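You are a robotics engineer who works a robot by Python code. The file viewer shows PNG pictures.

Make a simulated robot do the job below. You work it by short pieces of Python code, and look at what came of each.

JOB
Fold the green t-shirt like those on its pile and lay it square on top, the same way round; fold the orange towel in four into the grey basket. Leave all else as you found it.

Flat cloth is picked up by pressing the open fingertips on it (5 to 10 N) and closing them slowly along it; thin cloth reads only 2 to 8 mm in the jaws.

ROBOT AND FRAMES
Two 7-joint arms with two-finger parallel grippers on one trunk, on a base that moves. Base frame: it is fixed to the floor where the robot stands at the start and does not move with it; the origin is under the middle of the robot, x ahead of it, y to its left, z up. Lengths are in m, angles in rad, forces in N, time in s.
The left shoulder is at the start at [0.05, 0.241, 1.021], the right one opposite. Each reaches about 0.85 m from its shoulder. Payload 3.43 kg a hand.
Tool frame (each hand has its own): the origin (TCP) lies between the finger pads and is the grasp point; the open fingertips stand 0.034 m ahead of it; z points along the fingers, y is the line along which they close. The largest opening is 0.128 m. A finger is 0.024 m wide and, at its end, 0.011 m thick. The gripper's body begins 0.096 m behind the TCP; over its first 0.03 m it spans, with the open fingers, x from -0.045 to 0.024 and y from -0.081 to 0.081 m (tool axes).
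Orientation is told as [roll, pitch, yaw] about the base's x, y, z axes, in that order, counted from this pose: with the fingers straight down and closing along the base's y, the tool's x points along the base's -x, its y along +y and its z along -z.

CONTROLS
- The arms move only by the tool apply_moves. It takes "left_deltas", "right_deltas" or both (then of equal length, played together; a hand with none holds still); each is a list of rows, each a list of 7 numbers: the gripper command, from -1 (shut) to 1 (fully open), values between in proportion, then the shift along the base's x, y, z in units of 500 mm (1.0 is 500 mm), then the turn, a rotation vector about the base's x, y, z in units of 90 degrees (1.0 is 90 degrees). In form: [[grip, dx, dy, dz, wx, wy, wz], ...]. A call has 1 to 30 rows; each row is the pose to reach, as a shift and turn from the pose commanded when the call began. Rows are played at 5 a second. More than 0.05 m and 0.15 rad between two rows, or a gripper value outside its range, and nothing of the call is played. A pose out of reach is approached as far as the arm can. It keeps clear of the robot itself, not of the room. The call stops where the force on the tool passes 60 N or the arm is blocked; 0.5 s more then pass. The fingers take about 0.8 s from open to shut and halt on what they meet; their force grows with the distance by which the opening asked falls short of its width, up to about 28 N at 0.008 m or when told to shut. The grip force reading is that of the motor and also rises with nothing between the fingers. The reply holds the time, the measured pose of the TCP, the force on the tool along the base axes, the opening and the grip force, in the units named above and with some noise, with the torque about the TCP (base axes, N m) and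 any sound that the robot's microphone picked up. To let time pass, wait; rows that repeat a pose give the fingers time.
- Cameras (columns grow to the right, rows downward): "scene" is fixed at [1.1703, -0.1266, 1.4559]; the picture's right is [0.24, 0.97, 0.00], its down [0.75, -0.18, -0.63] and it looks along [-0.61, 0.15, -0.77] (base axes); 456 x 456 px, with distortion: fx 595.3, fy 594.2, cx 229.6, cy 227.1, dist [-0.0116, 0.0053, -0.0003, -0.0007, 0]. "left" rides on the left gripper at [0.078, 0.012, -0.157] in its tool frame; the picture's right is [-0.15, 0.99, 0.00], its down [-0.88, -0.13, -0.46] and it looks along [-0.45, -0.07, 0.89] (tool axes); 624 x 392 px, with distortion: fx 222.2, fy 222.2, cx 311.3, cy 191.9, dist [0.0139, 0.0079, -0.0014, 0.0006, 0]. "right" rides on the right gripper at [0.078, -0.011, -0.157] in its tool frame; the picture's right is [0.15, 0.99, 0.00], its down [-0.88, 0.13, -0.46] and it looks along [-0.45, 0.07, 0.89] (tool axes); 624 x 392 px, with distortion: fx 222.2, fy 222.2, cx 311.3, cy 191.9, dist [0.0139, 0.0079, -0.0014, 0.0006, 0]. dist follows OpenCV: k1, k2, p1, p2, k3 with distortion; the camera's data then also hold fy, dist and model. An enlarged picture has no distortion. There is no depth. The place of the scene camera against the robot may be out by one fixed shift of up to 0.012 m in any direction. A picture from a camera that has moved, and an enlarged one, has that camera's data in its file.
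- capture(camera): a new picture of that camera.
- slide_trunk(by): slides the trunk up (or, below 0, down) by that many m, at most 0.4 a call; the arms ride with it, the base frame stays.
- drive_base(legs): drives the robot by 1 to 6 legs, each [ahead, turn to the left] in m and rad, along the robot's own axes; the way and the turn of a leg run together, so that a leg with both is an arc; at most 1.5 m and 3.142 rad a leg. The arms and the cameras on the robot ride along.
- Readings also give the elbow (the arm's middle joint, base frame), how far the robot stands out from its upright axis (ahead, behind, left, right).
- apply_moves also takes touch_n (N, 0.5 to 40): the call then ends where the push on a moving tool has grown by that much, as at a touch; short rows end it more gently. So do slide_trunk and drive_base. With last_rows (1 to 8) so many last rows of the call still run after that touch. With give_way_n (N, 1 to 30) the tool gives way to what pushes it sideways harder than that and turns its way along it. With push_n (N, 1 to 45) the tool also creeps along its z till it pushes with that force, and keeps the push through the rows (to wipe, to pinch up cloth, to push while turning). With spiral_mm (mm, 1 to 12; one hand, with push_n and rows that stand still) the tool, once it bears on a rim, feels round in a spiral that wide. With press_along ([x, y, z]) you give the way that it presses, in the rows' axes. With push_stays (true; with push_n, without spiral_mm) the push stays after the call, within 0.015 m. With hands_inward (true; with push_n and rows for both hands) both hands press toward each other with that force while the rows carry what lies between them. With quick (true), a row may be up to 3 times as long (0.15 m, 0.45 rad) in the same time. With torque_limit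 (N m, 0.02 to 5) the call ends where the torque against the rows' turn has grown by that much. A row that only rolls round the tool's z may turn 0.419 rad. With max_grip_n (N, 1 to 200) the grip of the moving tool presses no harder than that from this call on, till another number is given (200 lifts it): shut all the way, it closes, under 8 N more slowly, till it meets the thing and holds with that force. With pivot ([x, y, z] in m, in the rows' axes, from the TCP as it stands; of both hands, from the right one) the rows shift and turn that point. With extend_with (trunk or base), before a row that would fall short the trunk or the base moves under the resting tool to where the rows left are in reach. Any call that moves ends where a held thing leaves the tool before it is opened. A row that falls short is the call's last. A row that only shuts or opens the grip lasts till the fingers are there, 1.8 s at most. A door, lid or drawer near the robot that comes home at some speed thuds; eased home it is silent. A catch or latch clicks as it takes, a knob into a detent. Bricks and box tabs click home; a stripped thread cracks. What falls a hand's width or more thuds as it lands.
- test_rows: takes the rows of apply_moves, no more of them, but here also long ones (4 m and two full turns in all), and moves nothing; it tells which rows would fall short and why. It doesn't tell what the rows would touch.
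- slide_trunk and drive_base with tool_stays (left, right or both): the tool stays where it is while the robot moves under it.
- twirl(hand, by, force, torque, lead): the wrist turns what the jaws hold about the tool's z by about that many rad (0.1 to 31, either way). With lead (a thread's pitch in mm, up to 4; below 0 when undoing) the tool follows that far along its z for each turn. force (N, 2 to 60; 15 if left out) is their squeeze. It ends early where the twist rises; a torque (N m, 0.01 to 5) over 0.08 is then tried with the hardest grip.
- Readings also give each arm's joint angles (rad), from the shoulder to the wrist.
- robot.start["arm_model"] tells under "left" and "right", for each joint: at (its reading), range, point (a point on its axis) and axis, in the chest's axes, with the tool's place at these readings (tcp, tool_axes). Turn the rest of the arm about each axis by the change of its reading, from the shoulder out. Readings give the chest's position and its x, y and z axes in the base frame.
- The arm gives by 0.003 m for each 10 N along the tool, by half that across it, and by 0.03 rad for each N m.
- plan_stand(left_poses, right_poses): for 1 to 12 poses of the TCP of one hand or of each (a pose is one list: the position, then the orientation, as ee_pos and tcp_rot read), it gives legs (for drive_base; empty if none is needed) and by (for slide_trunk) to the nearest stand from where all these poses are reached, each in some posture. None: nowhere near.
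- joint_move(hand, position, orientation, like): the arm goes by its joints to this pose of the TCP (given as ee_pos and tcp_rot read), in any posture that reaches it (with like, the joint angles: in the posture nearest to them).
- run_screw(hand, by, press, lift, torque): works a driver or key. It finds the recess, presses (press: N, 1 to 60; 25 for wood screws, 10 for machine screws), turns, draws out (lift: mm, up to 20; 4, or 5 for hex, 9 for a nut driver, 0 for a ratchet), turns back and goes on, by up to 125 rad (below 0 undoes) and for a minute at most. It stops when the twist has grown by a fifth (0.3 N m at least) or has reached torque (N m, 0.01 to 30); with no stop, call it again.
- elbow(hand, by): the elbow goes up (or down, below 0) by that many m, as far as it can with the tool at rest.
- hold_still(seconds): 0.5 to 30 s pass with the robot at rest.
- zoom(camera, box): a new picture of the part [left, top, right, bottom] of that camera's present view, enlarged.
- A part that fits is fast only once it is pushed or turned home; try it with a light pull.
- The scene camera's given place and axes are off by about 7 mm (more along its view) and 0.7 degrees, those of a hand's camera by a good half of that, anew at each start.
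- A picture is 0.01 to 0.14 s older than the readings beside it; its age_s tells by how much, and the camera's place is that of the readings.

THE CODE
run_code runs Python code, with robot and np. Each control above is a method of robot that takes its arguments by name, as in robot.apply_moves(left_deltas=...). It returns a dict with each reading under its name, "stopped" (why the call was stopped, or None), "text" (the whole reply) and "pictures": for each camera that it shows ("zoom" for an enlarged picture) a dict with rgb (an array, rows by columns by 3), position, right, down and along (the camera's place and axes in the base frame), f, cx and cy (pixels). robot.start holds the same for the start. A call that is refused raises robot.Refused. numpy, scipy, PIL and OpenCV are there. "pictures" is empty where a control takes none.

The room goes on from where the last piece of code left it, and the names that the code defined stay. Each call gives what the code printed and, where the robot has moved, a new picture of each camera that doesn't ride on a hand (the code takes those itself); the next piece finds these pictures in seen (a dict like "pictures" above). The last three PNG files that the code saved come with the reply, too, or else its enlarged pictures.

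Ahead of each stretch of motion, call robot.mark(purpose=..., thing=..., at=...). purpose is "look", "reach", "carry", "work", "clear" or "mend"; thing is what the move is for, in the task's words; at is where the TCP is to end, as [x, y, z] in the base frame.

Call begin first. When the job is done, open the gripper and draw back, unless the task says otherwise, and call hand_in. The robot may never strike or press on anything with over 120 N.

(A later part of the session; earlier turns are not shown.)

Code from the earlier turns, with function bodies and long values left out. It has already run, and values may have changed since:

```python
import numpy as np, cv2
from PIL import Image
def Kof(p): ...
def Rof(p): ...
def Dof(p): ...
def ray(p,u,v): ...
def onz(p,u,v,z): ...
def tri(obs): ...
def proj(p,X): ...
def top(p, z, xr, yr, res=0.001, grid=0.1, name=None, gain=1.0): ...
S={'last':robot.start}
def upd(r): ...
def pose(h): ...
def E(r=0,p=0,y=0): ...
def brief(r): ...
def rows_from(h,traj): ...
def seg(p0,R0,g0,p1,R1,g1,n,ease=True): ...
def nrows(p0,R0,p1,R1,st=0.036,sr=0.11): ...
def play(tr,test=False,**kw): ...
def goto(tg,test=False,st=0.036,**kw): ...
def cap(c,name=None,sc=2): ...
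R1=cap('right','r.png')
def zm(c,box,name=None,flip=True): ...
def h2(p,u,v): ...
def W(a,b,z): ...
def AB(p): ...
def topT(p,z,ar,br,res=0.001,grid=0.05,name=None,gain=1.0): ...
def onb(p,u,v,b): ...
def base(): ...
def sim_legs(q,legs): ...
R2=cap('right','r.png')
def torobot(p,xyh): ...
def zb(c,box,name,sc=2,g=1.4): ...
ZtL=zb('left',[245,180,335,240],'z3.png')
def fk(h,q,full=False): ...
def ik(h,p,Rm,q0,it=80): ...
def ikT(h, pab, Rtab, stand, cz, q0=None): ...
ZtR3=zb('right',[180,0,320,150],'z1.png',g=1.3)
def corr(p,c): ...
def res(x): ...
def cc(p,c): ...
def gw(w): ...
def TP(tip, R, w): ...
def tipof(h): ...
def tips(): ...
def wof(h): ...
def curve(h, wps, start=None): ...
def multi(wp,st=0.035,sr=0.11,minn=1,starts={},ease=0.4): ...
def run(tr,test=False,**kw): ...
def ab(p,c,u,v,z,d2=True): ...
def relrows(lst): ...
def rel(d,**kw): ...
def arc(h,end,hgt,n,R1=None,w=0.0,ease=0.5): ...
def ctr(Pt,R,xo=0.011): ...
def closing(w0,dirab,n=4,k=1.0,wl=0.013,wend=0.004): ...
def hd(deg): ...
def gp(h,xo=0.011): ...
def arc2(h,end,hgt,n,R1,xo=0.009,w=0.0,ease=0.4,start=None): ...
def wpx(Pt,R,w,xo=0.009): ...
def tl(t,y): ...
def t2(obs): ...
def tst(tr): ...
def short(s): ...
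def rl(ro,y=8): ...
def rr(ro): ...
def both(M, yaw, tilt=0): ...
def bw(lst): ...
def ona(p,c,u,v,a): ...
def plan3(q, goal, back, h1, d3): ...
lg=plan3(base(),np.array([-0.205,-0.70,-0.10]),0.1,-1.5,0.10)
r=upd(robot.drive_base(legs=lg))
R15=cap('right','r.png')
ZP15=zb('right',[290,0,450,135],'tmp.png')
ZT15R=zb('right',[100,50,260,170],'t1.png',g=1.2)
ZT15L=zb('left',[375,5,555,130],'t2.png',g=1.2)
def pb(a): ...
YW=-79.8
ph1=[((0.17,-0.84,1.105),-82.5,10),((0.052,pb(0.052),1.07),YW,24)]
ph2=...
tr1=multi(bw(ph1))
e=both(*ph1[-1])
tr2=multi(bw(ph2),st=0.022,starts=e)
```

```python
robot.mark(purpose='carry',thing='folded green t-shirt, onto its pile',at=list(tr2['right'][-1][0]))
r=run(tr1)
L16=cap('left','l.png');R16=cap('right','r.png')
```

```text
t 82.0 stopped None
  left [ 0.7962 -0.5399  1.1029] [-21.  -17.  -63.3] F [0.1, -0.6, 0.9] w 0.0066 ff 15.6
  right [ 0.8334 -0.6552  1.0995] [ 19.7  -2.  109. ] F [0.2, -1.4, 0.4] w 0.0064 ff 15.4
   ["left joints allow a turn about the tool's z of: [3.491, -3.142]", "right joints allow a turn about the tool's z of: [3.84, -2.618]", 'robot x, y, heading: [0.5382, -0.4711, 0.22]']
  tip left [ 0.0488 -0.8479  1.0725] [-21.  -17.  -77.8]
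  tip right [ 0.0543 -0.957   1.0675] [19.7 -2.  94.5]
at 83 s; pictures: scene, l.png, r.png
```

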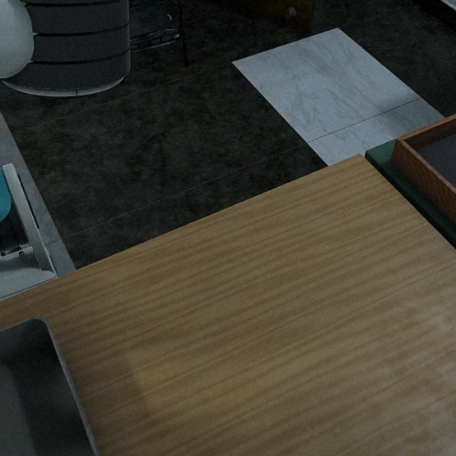

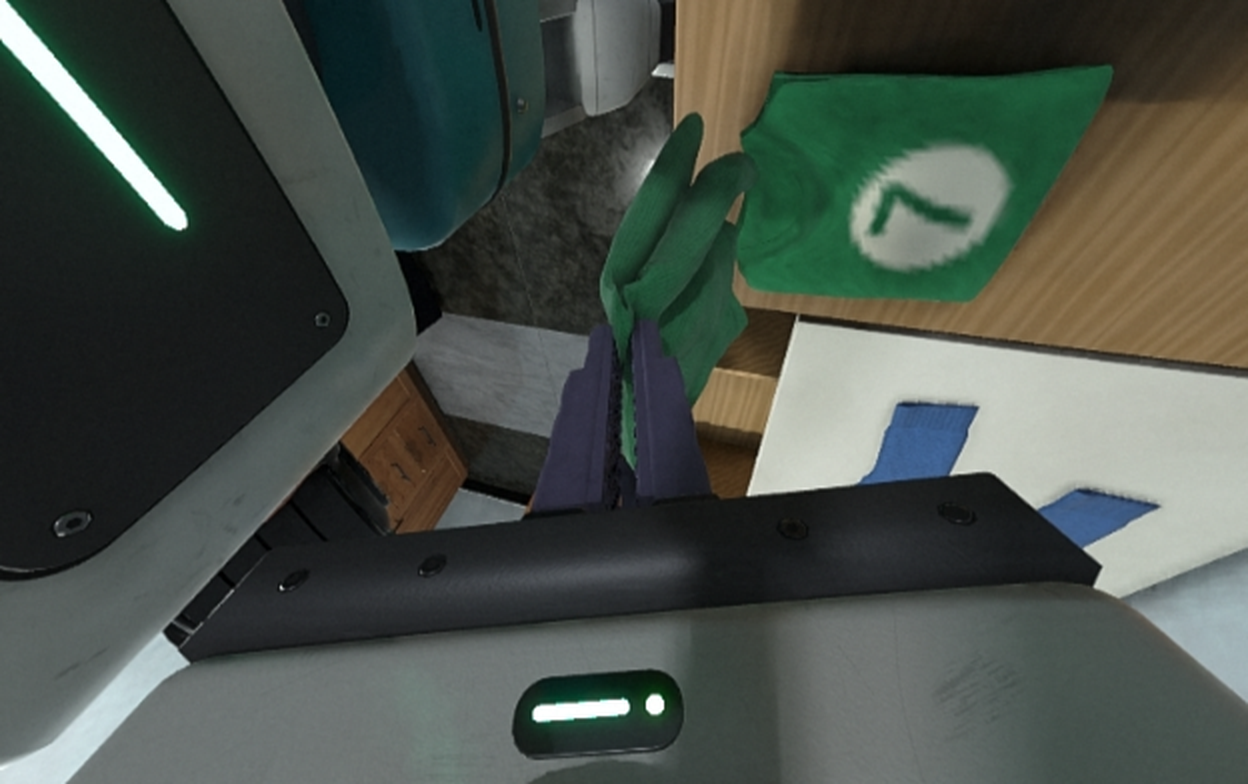

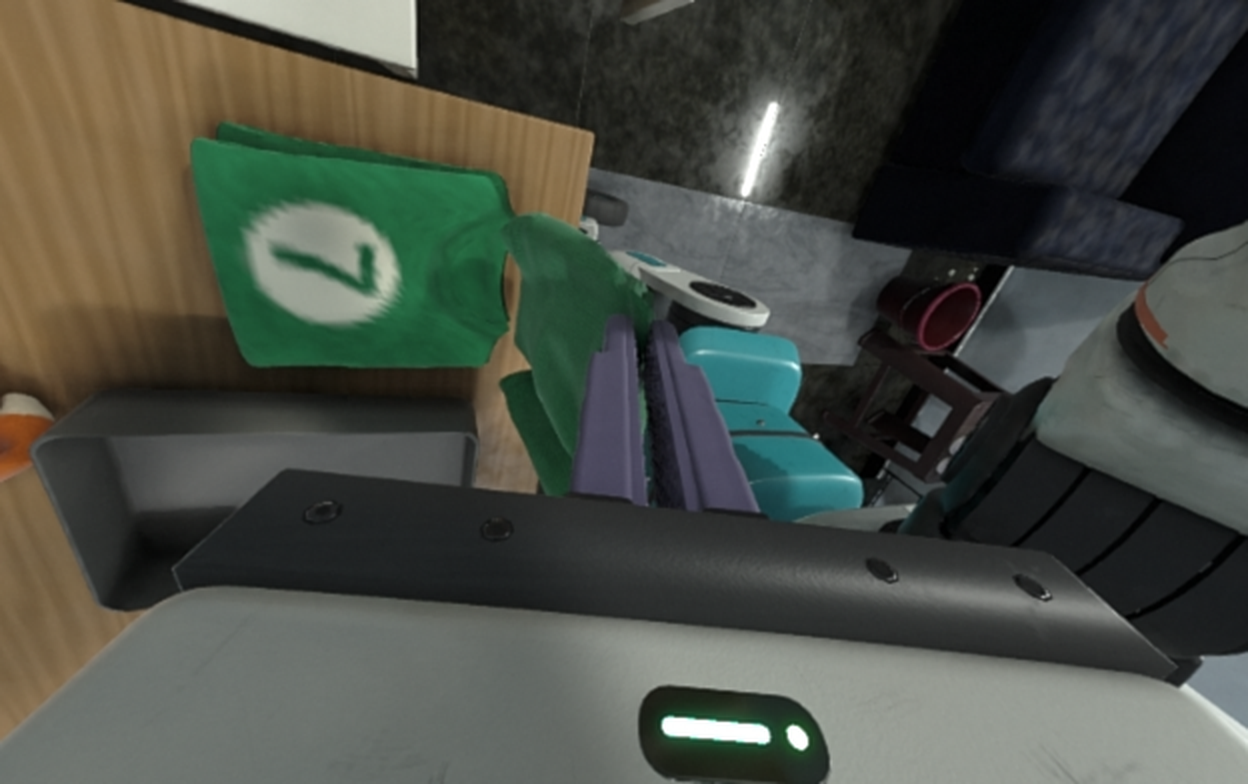

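```python
print(t2([(R16,'right',503,235),(L16,'left',747,320)]),t2([(R16,'right',500,380),(L16,'left',755,170)]))
print(t2([(R16,'right',509,322),(L16,'left',741,135)]),t2([(R16,'right',245,362),(L16,'left',1111,68)]),t2([(R16,'right',193,143),(L16,'left',970,301)]))
for z in [0.87,0.89]: print(ab(L16,'left',695,114,z),ab(L16,'left',735,153,z),ab(R16,'right',540,213,z))
```

```text
(array([ 0.0969, -0.9592,  0.8987]), array([0.0037, 0.0037])) (array([ 0.0839, -0.836 ,  0.8937]), array([0.0016, 0.0016]))
(array([ 0.0636, -0.8488,  0.792 ]), array([0.0003, 0.0003])) (array([ 0.2811, -0.7977,  0.8103]), array([0.0022, 0.0022])) (array([ 0.2864, -0.9661,  0.8142]), array([0.0007, 0.0007]))
[ 0.0375 -0.8113  0.87  ] [ 0.0684 -0.8346  0.87  ] [ 0.0631 -0.9747  0.87  ]
[ 0.0412 -0.8053  0.89  ] [ 0.0703 -0.8273  0.89  ] [ 0.0672 -0.9779  0.89  ]
at 83 s; pictures: none, as the robot has not moved
```

```python
ph2=[((0.040,pb(0.04),1.005),YW,24),((0.072,pb(0.072),0.984),YW,24),((0.112,pb(0.112),0.962),YW,26),((0.152,pb(0.152),0.934),YW,28),((0.192,pb(0.192),0.902),YW,30),((0.232,pb(0.232),0.870),YW,31),((0.258,pb(0.258),0.845),YW,32)]
tr2=multi(bw(ph2),st=0.020);t=tst(tr2);print(len(tr2['left']),t)
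if 'every row' in t:
    r=run(tr2)
    L17=cap('left','l.png');R17=cap('right','r.png')
```

```text
17 every row is in reach
t 87.8 stopped None
  left [ 0.9983 -0.4761  0.8762] [-29.3 -14.9 -61.3] F [-0.9, 1.3, 1.1] w 0.0067 ff 15.7
  right [ 1.0343 -0.5916  0.8722] [ 28.2  -2.6 108.9] F [-0.2, -1.8, -1.1] w 0.0064 ff 15.7
   ["left joints allow a turn about the tool's z of: [2.443, -3.665]", "right joints allow a turn about the tool's z of: [4.189, -1.92]", 'robot x, y, heading: [0.5382, -0.4711, 0.22]']
  tip left [ 0.2561 -0.8365  0.8475] [-29.3 -14.9 -75.8]
  tip right [ 0.2601 -0.9458  0.8423] [28.2 -2.6 94.4]
at 89 s; pictures: scene, l.png, r.png
```

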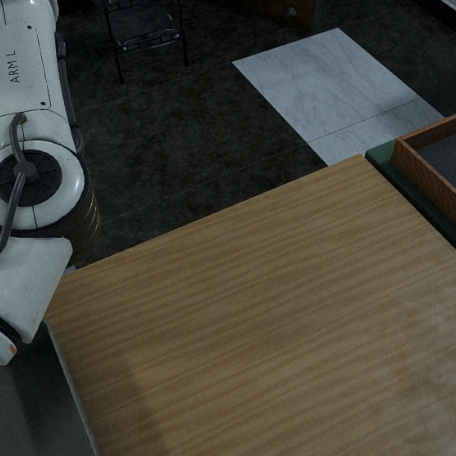

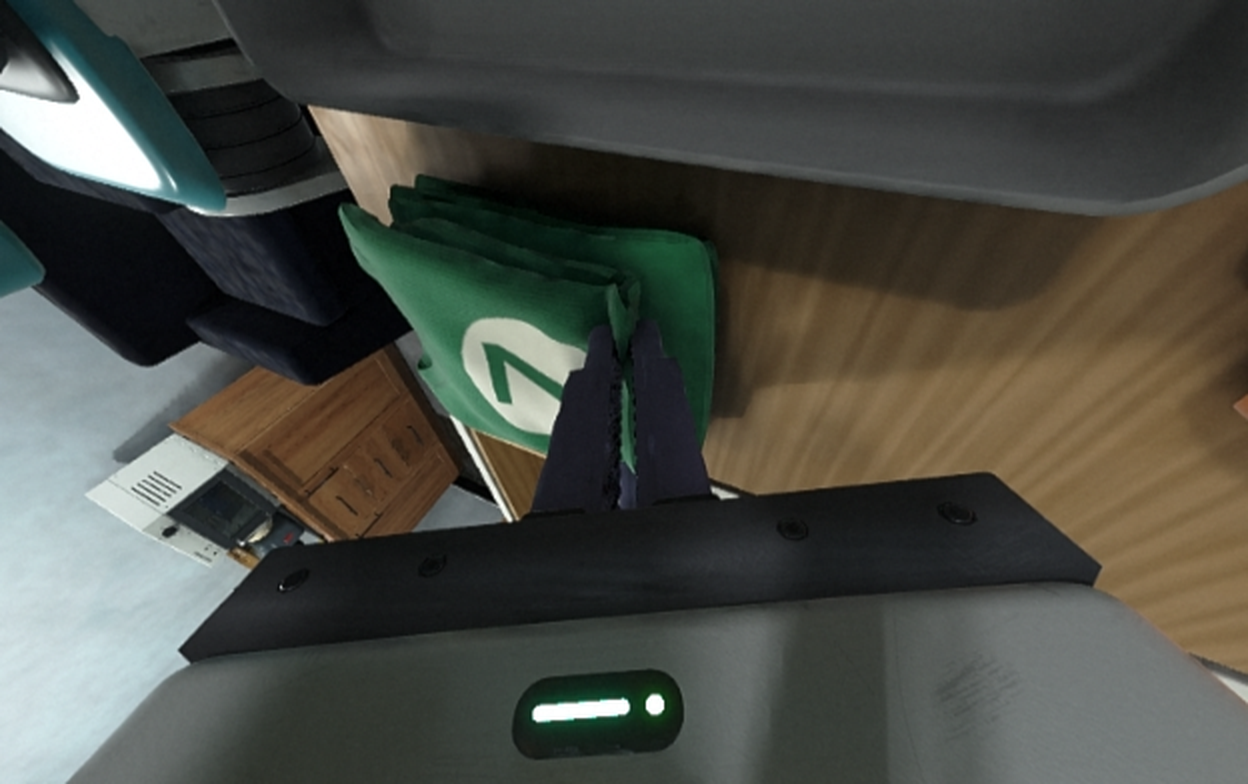

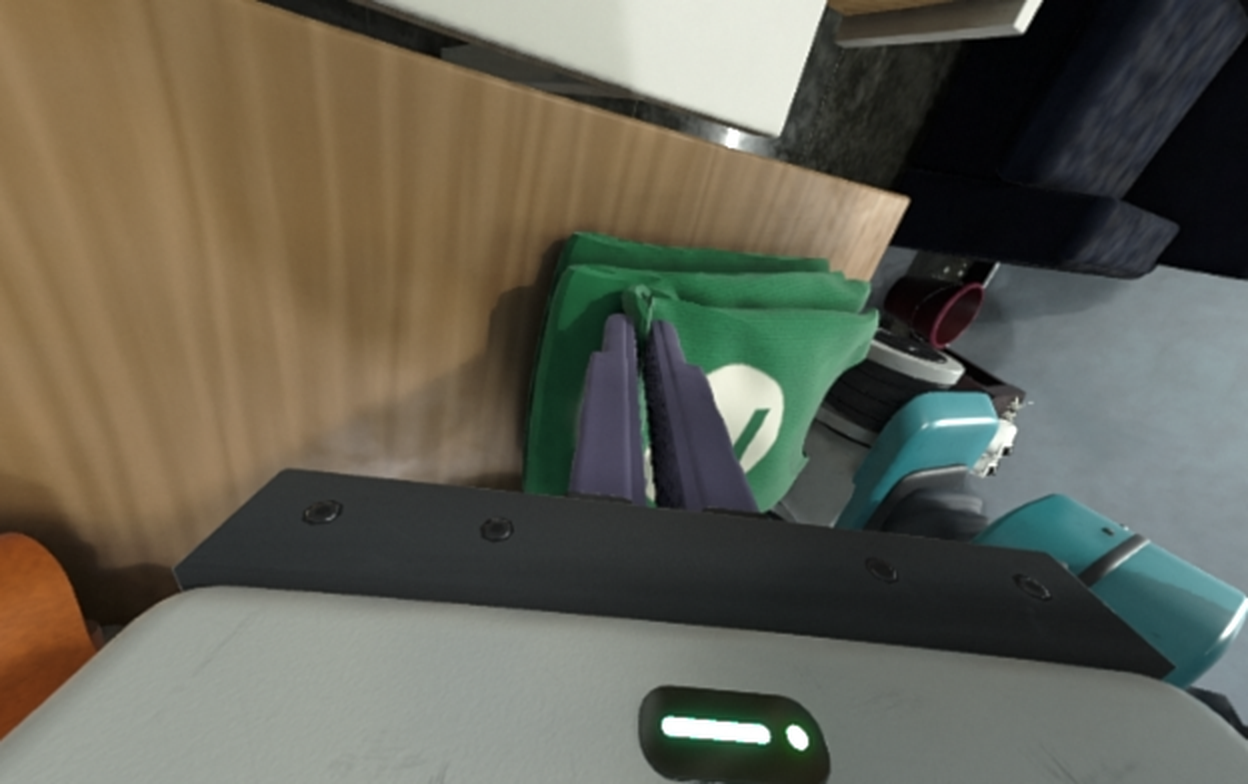

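```python
ZL17=zb('left',[155,75,375,235],'l.png',g=1.7);ZR17=zb('right',[250,100,460,265],'r.png',g=1.3)
```

```text
at 89 s; pictures: l.png, r.png
```

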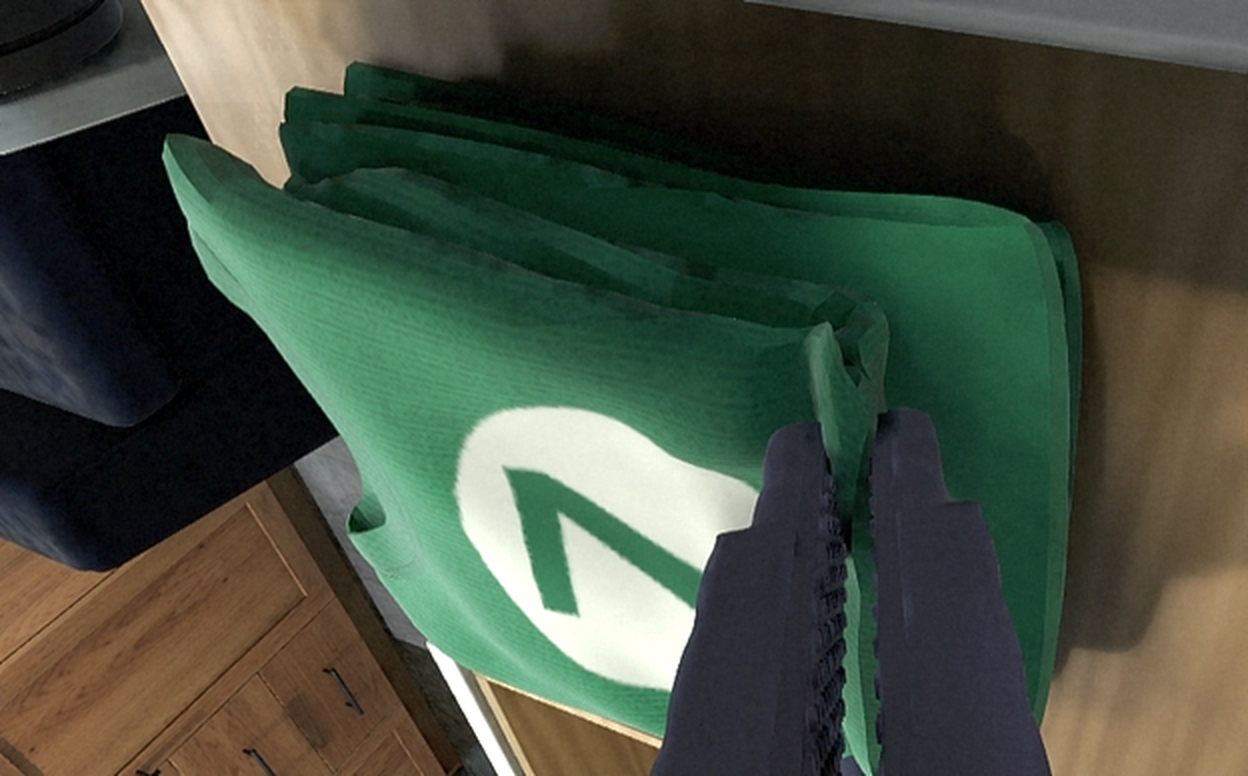

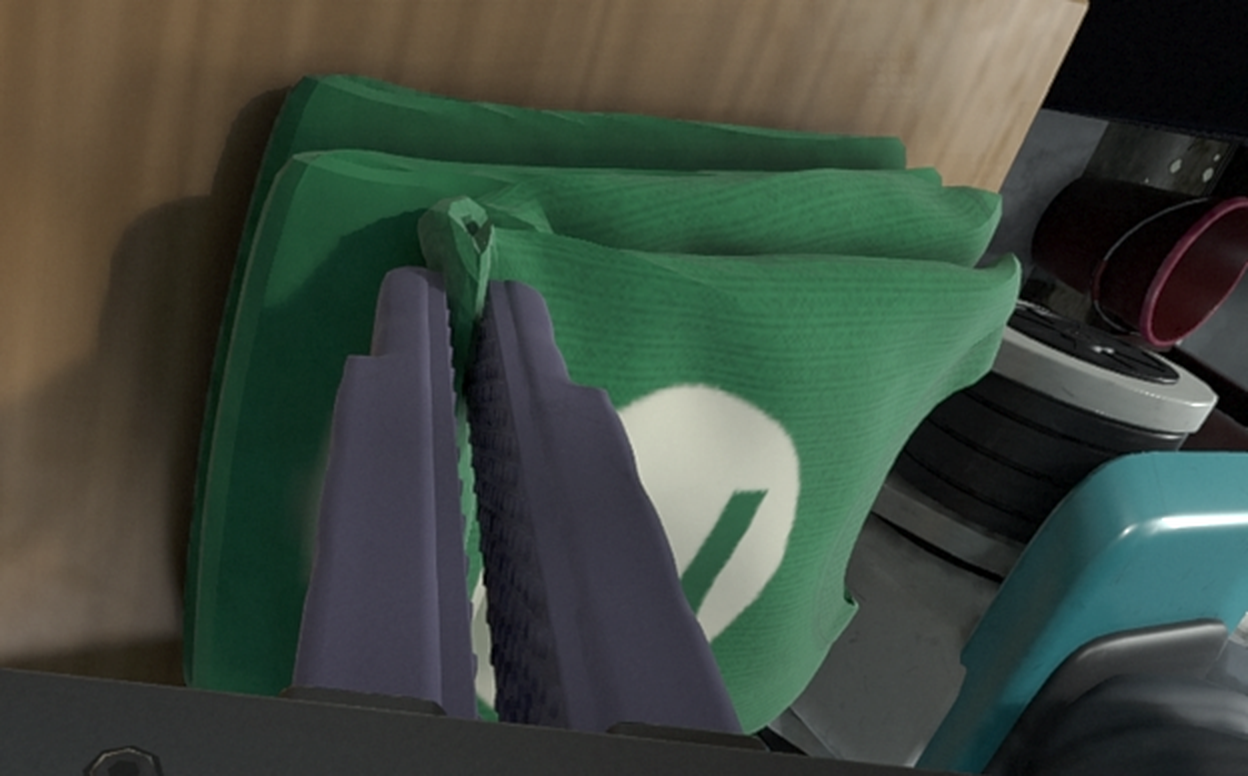

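```python
print('shL',t2([(ZL17,'left',168,135),(ZR17,'right',857,603)]),'shR',t2([(ZL17,'left',348,525),(ZR17,'right',1017,258)]))
print('7 end',t2([(ZL17,'left',548,610),(ZR17,'right',765,492)]))
print('pile 7 end',ab(R15,'right',731,109,0.817))
for z in [0.83,0.845]:print(z,ab(ZL17,'left',168,135,z),ab(ZL17,'left',290,183,z),ab(ZR17,'right',1017,258,z),ab(ZR17,'right',1000,195,z), ab(ZR17,'right',465,198,z),ab(ZL17,'left',850,290,z))
```

```text
shL (array([ 0.0275, -0.8239,  0.8134]), array([0.0057, 0.0057])) shR (array([ 0.0348, -0.9629,  0.8178]), array([0.0011, 0.0011]))
7 end (array([ 0.1647, -0.911 ,  0.8555]), array([0.002, 0.002]))
pile 7 end [ 0.1827 -0.9164  0.817 ]
0.83 [ 0.0671 -0.8079  0.83  ] [ 0.1041 -0.8133  0.83  ] [ 0.0594 -0.9671  0.83  ] [ 0.0828 -0.9843  0.83  ] [ 0.2542 -0.9696  0.83  ] [ 0.249  -0.8072  0.83  ]
0.845 [ 0.0927 -0.797   0.845 ] [ 0.1261 -0.8018  0.845 ] [ 0.0869 -0.9719  0.845 ] [ 0.1082 -0.9876  0.845 ] [ 0.2644 -0.9742  0.845 ] [ 0.2568 -0.7964  0.845 ]
at 89 s; pictures: none, as the robot has not moved
```

```python
def bo(M,yaw,tilt,w): return {h:TP(v[0],v[1],w) for h,v in both(M,yaw,tilt).items()}
seq=[bo((a,pb(a),z),YW,t,w) for a,z,t,w in [(0.264,0.842,32,0),(0.270,0.839,33,0),(0.270,0.839,33,0.018),(0.272,0.841,32,0.030),(0.277,0.843,30,0.034),(0.287,0.846,27,0.034),(0.298,0.854,23,0.034),(0.306,0.872,19,0.036),(0.308,0.900,14,0.04),(0.302,0.935,8,0.045),(0.29,0.965,3,0.05),(0.28,0.98,0,0.05)]]
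tr={h:[s[h] for s in seq] for h in ['left','right']};t=tst(tr);print(t)
if 'every row' in t:
    robot.mark(purpose='clear',thing='folded green t-shirt: lay the fold end down and let go',at=list(tr['right'][-1][0]))
    r=run(tr)
    L18=cap('left','l.png');R18=cap('right','r.png')
```

```text
every row is in reach
t 92.4 stopped None
  left [ 1.001  -0.4727  1.0133] [  4.3 -20.2 -72.1] F [0.7, 0.4, 0.3] w 0.0497 ff 0.0
  right [ 1.038  -0.589   1.0132] [ -4.1   0.3 109.6] F [-1.1, 0.5, -1.1] w 0.0497 ff 0.0
   ["left joints allow a turn about the tool's z of: [2.793, -3.142]", "right joints allow a turn about the tool's z of: [3.665, -2.269]", 'robot x, y, heading: [0.5382, -0.4711, 0.22]']
  tip left [ 0.277  -0.834   0.9815] [  4.3 -20.2 -86.6]
  tip right [ 0.2829 -0.9443  0.9793] [-4.1  0.3 95.1]
at 92 s; pictures: scene, l.png, r.png
```

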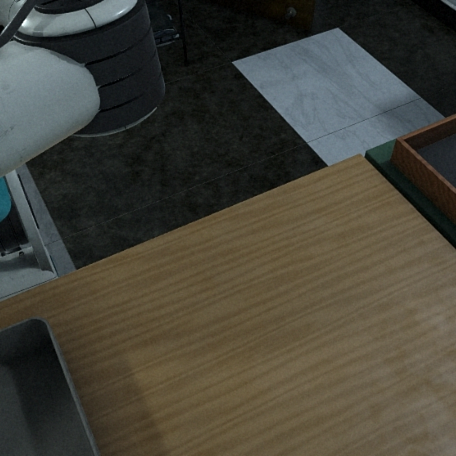

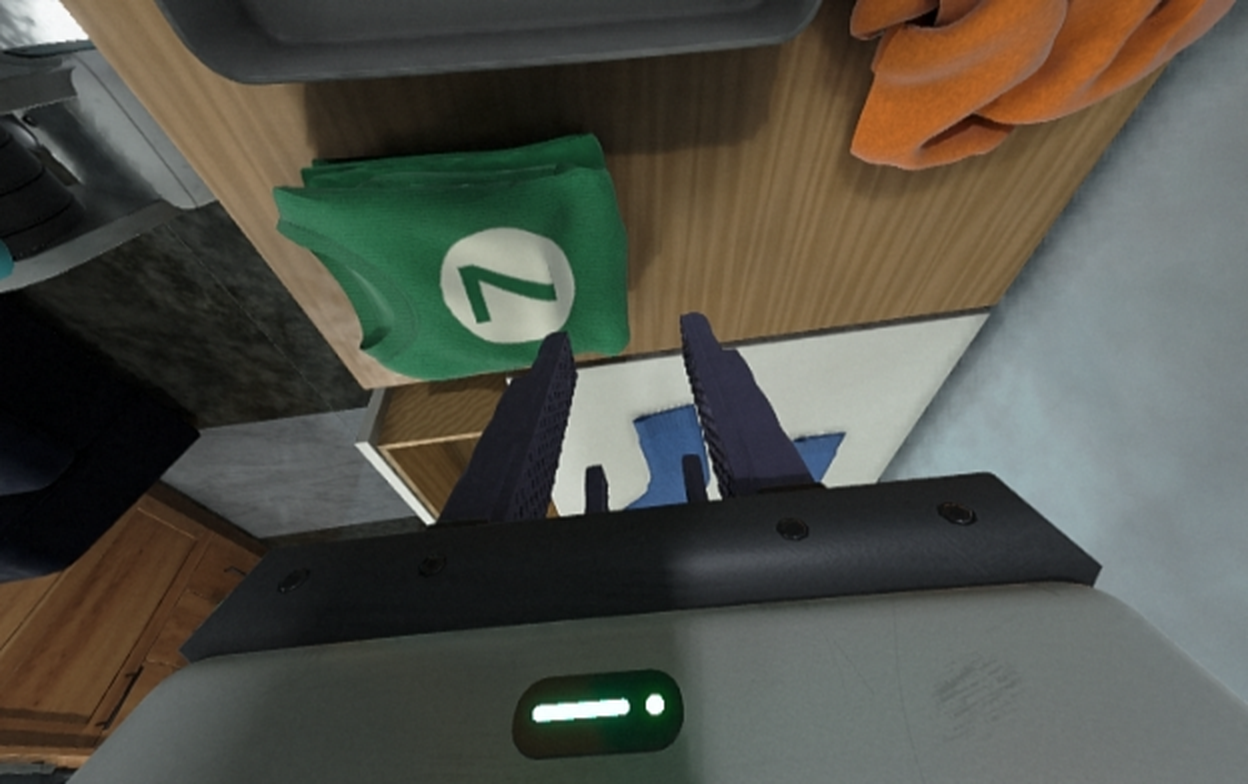

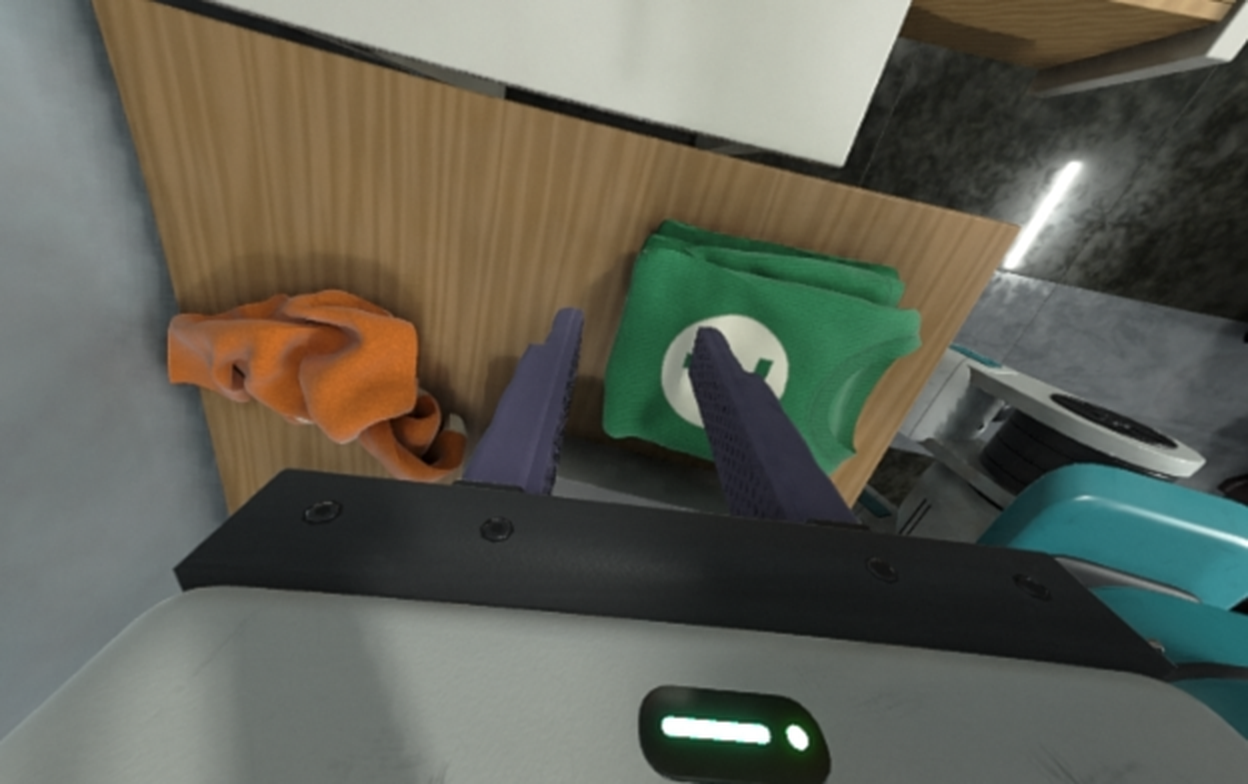

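```python
ZL18=zb('left',[125,55,330,200],'l.png',g=1.6);ZR18=zb('right',[290,100,475,245],'r.png',g=1.3)
a=topT(cc(ZL18,'left'),0.84,(0.0,0.35),(-1.03,-0.76),0.0005,grid=0.025,gain=1.6);b=topT(cc(ZR18,'right'),0.84,(0.0,0.35),(-1.03,-0.76),0.0005,grid=0.025,gain=1.3)
Image.fromarray(np.hstack([a,b])).save('a.png')
```

```text
at 92 s; pictures: l.png, r.png, a.png
```

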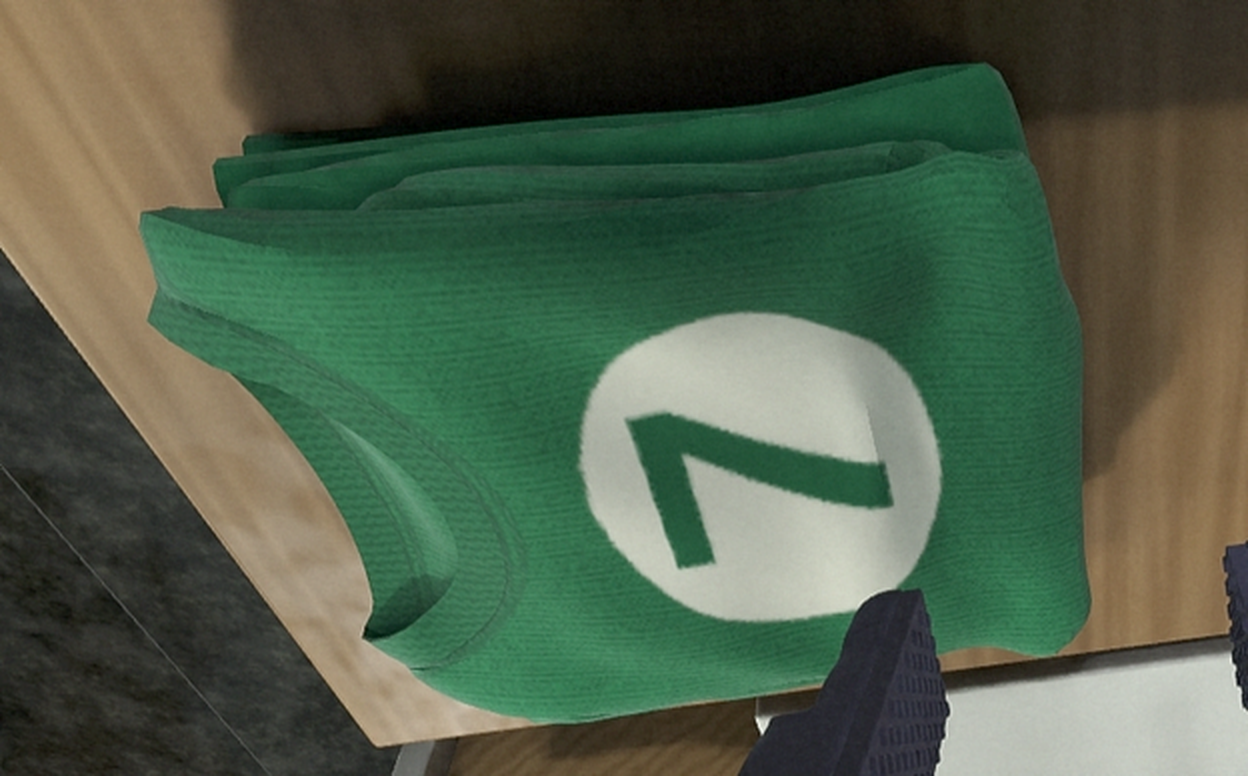

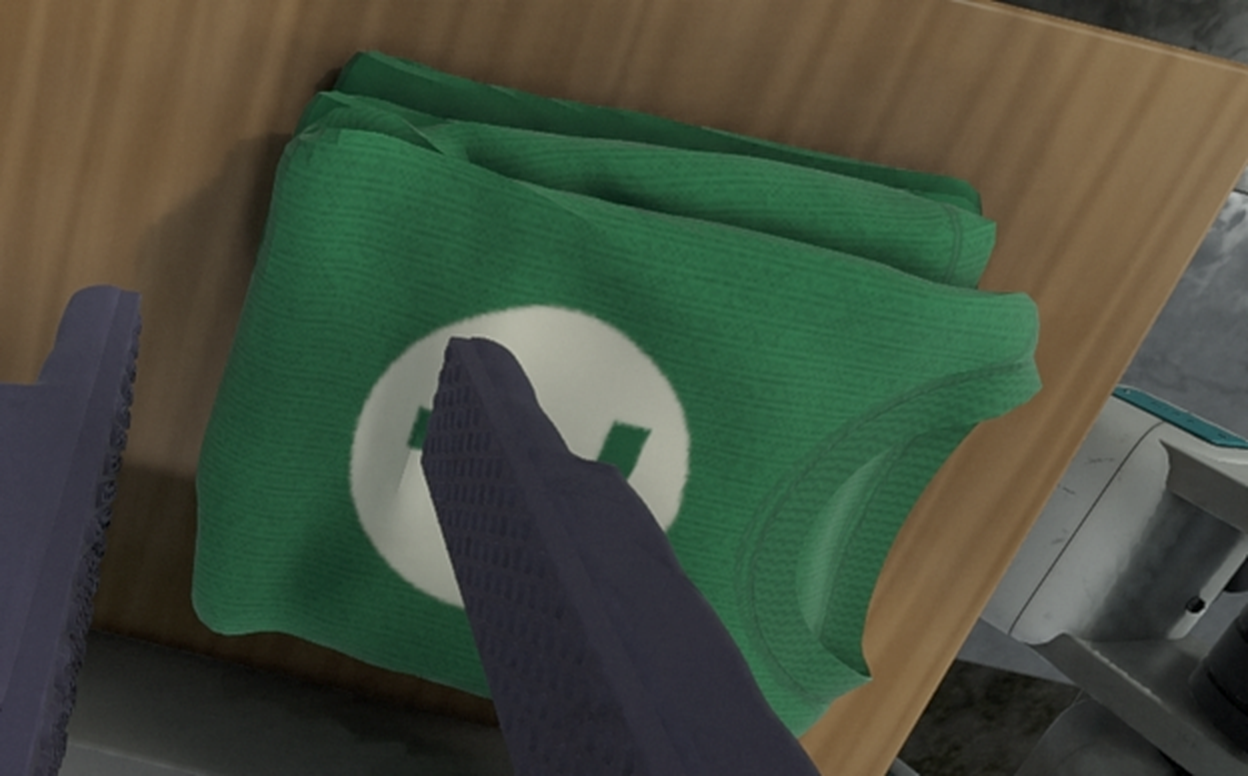

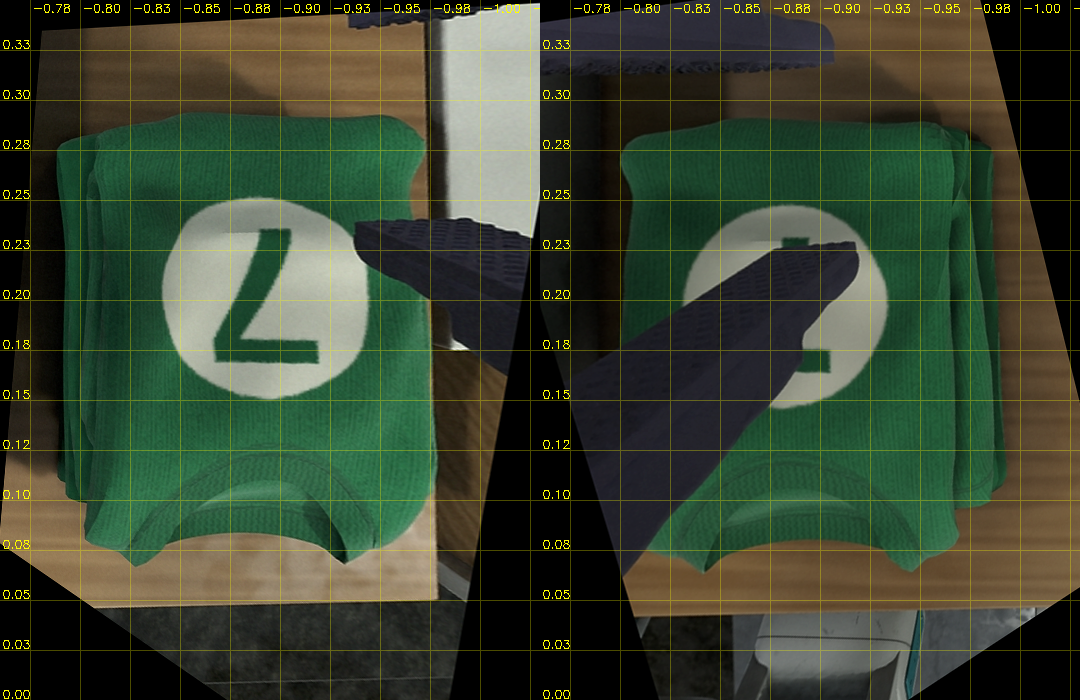

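```python
for k,(l,r_) in {'7end':((677,569),(650,429)),'7end2':((714,564),(615,423)),'7foot':((892,505),(420,407)),'tipL':((147,320),(870,680)),'tipR':((365,638),(1041,387)),'neckV':((510,560),(750,570)),'farL':((1020,155),(200,620)),'farR':((1060,652),(325,128))}.items():
    print(k,t2([(ZL18,'left',*l),(ZR18,'right',*r_)]))
```

```text
7end (array([ 0.1709, -0.9097,  0.8532]), array([0.0016, 0.0016]))
7end2 (array([ 0.1814, -0.9091,  0.8538]), array([0.0019, 0.0019]))
7foot (array([ 0.2348, -0.8979,  0.8501]), array([0.0018, 0.0018]))
tipL (array([ 0.0558, -0.8339,  0.8261]), array([0.0014, 0.0014]))
tipR (array([ 0.0583, -0.9432,  0.8276]), array([0.002, 0.002]))
neckV (array([ 0.1371, -0.8847,  0.8747]), array([0.0018, 0.0018]))
farL (array([ 0.2797, -0.8069,  0.846 ]), array([0.0016, 0.0016]))
farR (array([ 0.2804, -0.9656,  0.8464]), array([0.0007, 0.0007]))
at 92 s; pictures: none, as the robot has not moved
```

```python
ZT18=zb('right',[70,130,245,250],'r.png',g=1.3)
print('corner',t2([(ZT15R,'right',210,481),(ZT15L,'left',1106,115),(ZtR3,'right',772,745),(ZtL,'left',1072,551)]))
print('bend near',t2([(ZT15R,'right',415,520),(ZT15L,'left',885,130),(ZtR3,'right',788,622)]))
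print('topfold',t2([(ZT15R,'right',685,548),(ZT15L,'left',515,340)]))
print('nearfold',t2([(ZT15R,'right',848,188),(ZT15L,'left',253,657),(ZtR3,'right',402,140)]))
print('nearleft',t2([(ZT15R,'right',905,690),(ZT15L,'left',275,207),(ZtR3,'right',878,175)]))
ims=[topT(cc(p,c),0.79,(0.38,0.76),(-0.88,-0.64),0.0005,grid=0.025,gain=1.3) for p,c in [(ZT15R,'right'),(ZT15L,'left'),(ZtR3,'right')]]
Image.fromarray(np.hstack(ims)).save('a.png')
```

```text
corner (array([ 0.7143, -0.7081,  0.7876]), array([0.0014, 0.0005, 0.0013, 0.0006]))
bend near (array([ 0.6468, -0.7027,  0.7802]), array([0.0007, 0.0036, 0.0042]))
topfold (array([ 0.5183, -0.7223,  0.8292]), array([0.001, 0.001]))
nearfold (array([ 0.473 , -0.8361,  0.7872]), array([0.0014, 0.0012, 0.0025]))
nearleft (array([ 0.4467, -0.6791,  0.8152]), array([0.0038, 0.0003, 0.0038]))
at 92 s; pictures: r.png, a.png
```

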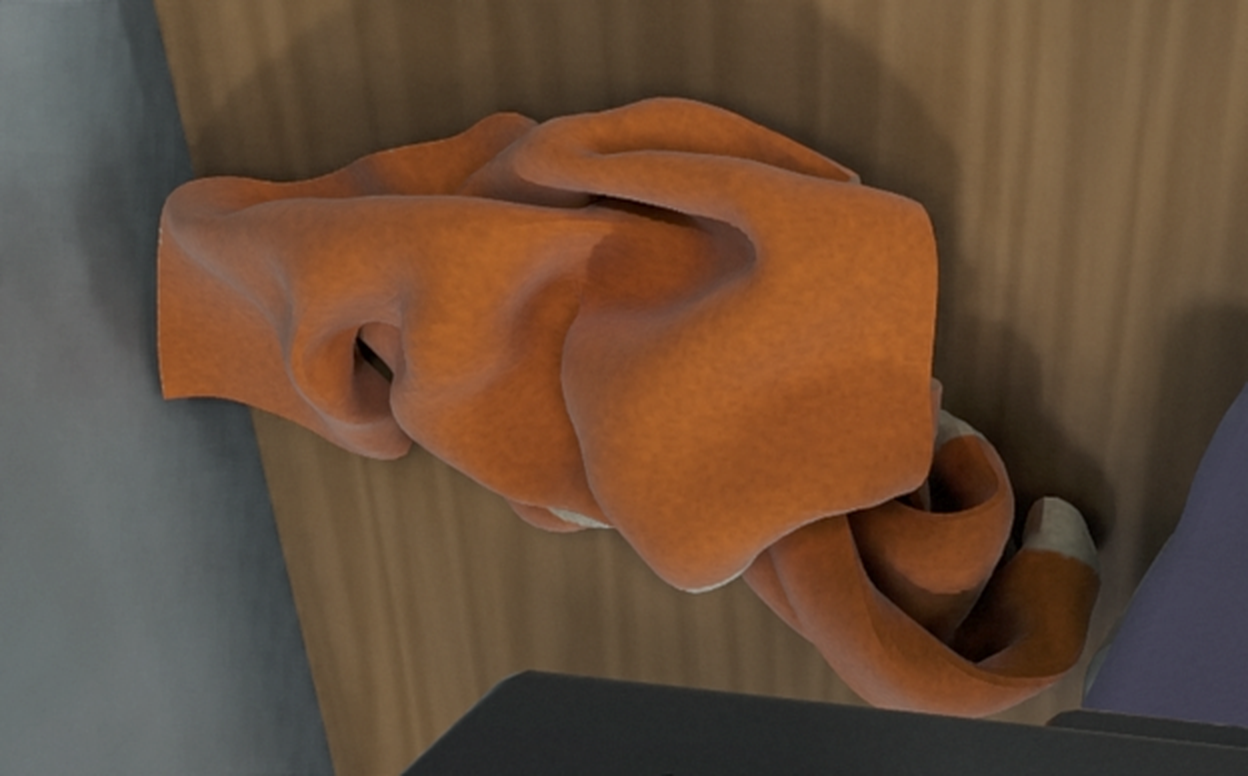

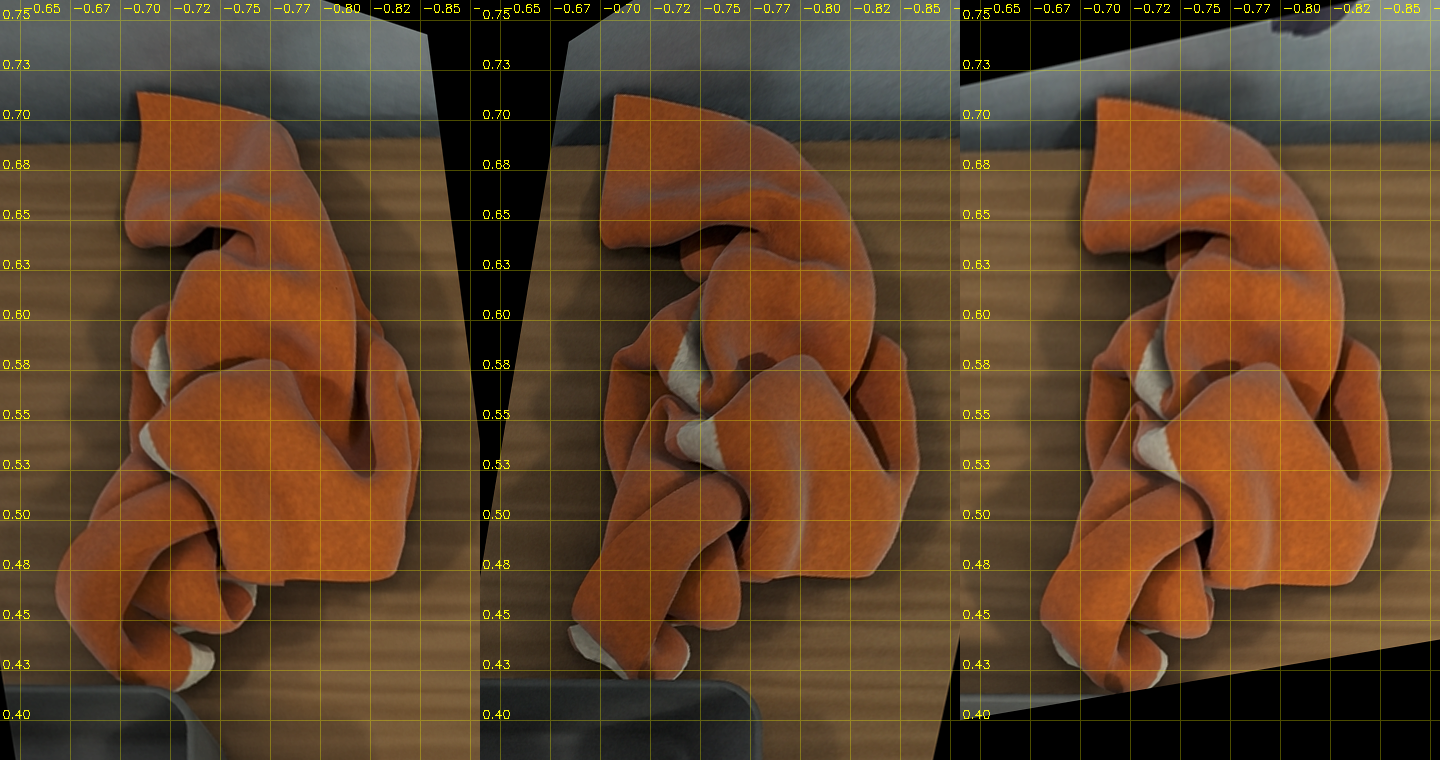

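```python
print('drawer top corner',t2([(R1,'right',127,80),(R2,'right',526,265),(L18,'left',356,444)]),t2([(R1,'right',215,20),(R2,'right',543,194)]))
print('armchair',t2([(R16,'right',853,237),(R17,'right',885,247)]),ab(R16,'right',853,237,0.0),ab(R16,'right',862,168,0.0),ab(R16,'right',1165,277,0.6),ab(R17,'right',1150,275,0.6))
print(t2([(R16,'right',1182,218),(R17,'right',1179,226)]),t2([(L17,'left',188,322),(R17,'right',1179,226)]))
print(S['last']['stands out'],S['last']['chest position'])
```

```text
drawer top corner (array([-0.0708, -1.1584,  0.752 ]), array([0.003 , 0.0021, 0.0023])) (array([-0.0785, -1.1506,  0.6052]), array([0.0005, 0.0005]))
armchair (array([-1.0283, -0.9565,  0.1638]), array([0.0047, 0.0047])) [-1.2063 -0.9502  0.    ] [-1.1119 -1.1511  0.    ] [-1.6512 -1.0514  0.6   ] [-1.5074 -1.0463  0.6   ]
(array([-1.635 , -1.1834,  0.5514]), array([0.0045, 0.0045])) (array([-0.4821, -1.0881,  0.8075]), array([0.0015, 0.0015]))
[0.52, 0.28, 0.32, 0.53] [0.535, -0.4683, 1.1709]
at 92 s; pictures: none, as the robot has not moved
```

```python
lg=[[-0.135,0.45],[0.07,1.10]];print([np.round(sim_legs(base(),lg[:i]),3) for i in (1,2)])
robot.mark(purpose='reach',thing='orange towel: its free corner',at=list(W(0.66,-0.71,0.82)))
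r=upd(robot.drive_base(legs=lg,tool_stays='right'));brief(r);tips();print(base(),r['right_joint angles'],AB(r['right_elbow']))
```

```text
[array([-0.305, -0.731,  0.417]), array([-0.267, -0.676,  1.517])]
t 101.8 stopped None
  left [ 0.6751 -0.0968  1.0128] [  3.8 -20.2 -12.3] F [-0.3, -0.1, 0.1] w 0.0497 ff 0.1
  right [ 1.0378 -0.5922  1.0134] [-4.300e+00  1.000e-01  1.093e+02] F [-2.3, -0.1, -0.3] w 0.0497 ff 0.1
   ['robot x, y, heading: [0.4333, -0.4969, 1.259]', 'cut short: leg 2']
  tip left [ 0.0638 -0.3802  0.981 ] [  3.8 -20.2 -26.8]
  tip right [ 0.282  -0.9472  0.9795] [-4.3  0.1 94.8]
[-0.2818806  -0.70373846  1.00592726] [1.918, 2.381, -1.361, 2.016, 1.484, -2.018, -1.072] [ 0.03467282 -1.08008462  1.103     ]
at 102 s; pictures: scene
```

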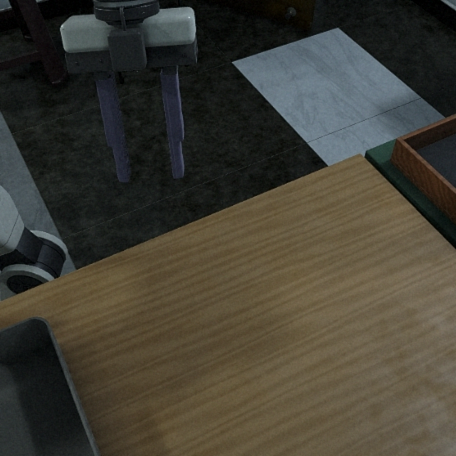

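```python
RTc=E(0,-42,-5);cT=ctr((0.675,-0.731,0.785),RTc);print(cT)
wp={'right':[((0.45,-0.85,0.96),E(0,-8,50),0.045),((0.64,-0.735,0.885),E(0,-38,0),0.04),(cT+[-0.006,0,0.030],RTc,0.04)]}
tr=multi(wp);print(len(tr['right']),tst({'right':tr['right']+[TP(cT,RTc,0.04),TP(cT+[0,0,-0.005],RTc,0.04)]}))
print(ikT('right',cT-RTc.apply([0,0,-0.034]),RTc,base(),S['last']['chest position'][2],S['last']['right_joint angles']))
```

```text
[ 0.68314349 -0.73171246  0.79236044]
19 every row is in reach
(array([ 1.50989275,  1.07567928, -2.47475999,  0.69737315,  1.58269084,
       -0.43955026,  1.11558401]), np.float64(4.414573038125813e-05), array([ 0.25800161, -0.80090128,  1.14488066]))
at 102 s; pictures: scene
```

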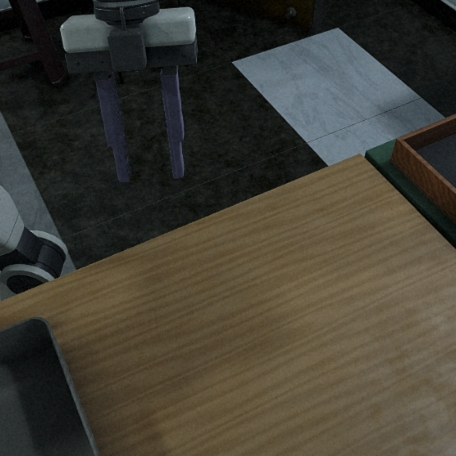

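```python
robot.mark(purpose='reach',thing='orange towel: its free corner',at=list(tr['right'][-1][0]))
r=run(tr)
R19=cap('right','r.png');ZR19=zb('right',[250,70,390,200],'z.png',g=1.3)
```

```text
t 106.1 stopped None
  left [ 0.675  -0.0969  1.013 ] [  3.9 -20.2 -12.3] F [-0.8, 0.4, 0.7] w 0.0497 ff 0.2
  right [ 1.346  -0.2874  0.8477] [ -0.1 -42.    9.7] F [-1.6, -1.2, 1.8] w 0.0407 ff 0.1
   ["right joints allow a turn about the tool's z of: [1.92, -4.189]", 'robot x, y, heading: [0.4333, -0.497, 1.259]']
  tip left [ 0.0638 -0.3802  0.9812] [  3.9 -20.2 -26.8]
  tip right [ 0.6769 -0.7314  0.8224] [ -0.1 -42.   -4.8]
at 106 s; pictures: scene, r.png, z.png
```

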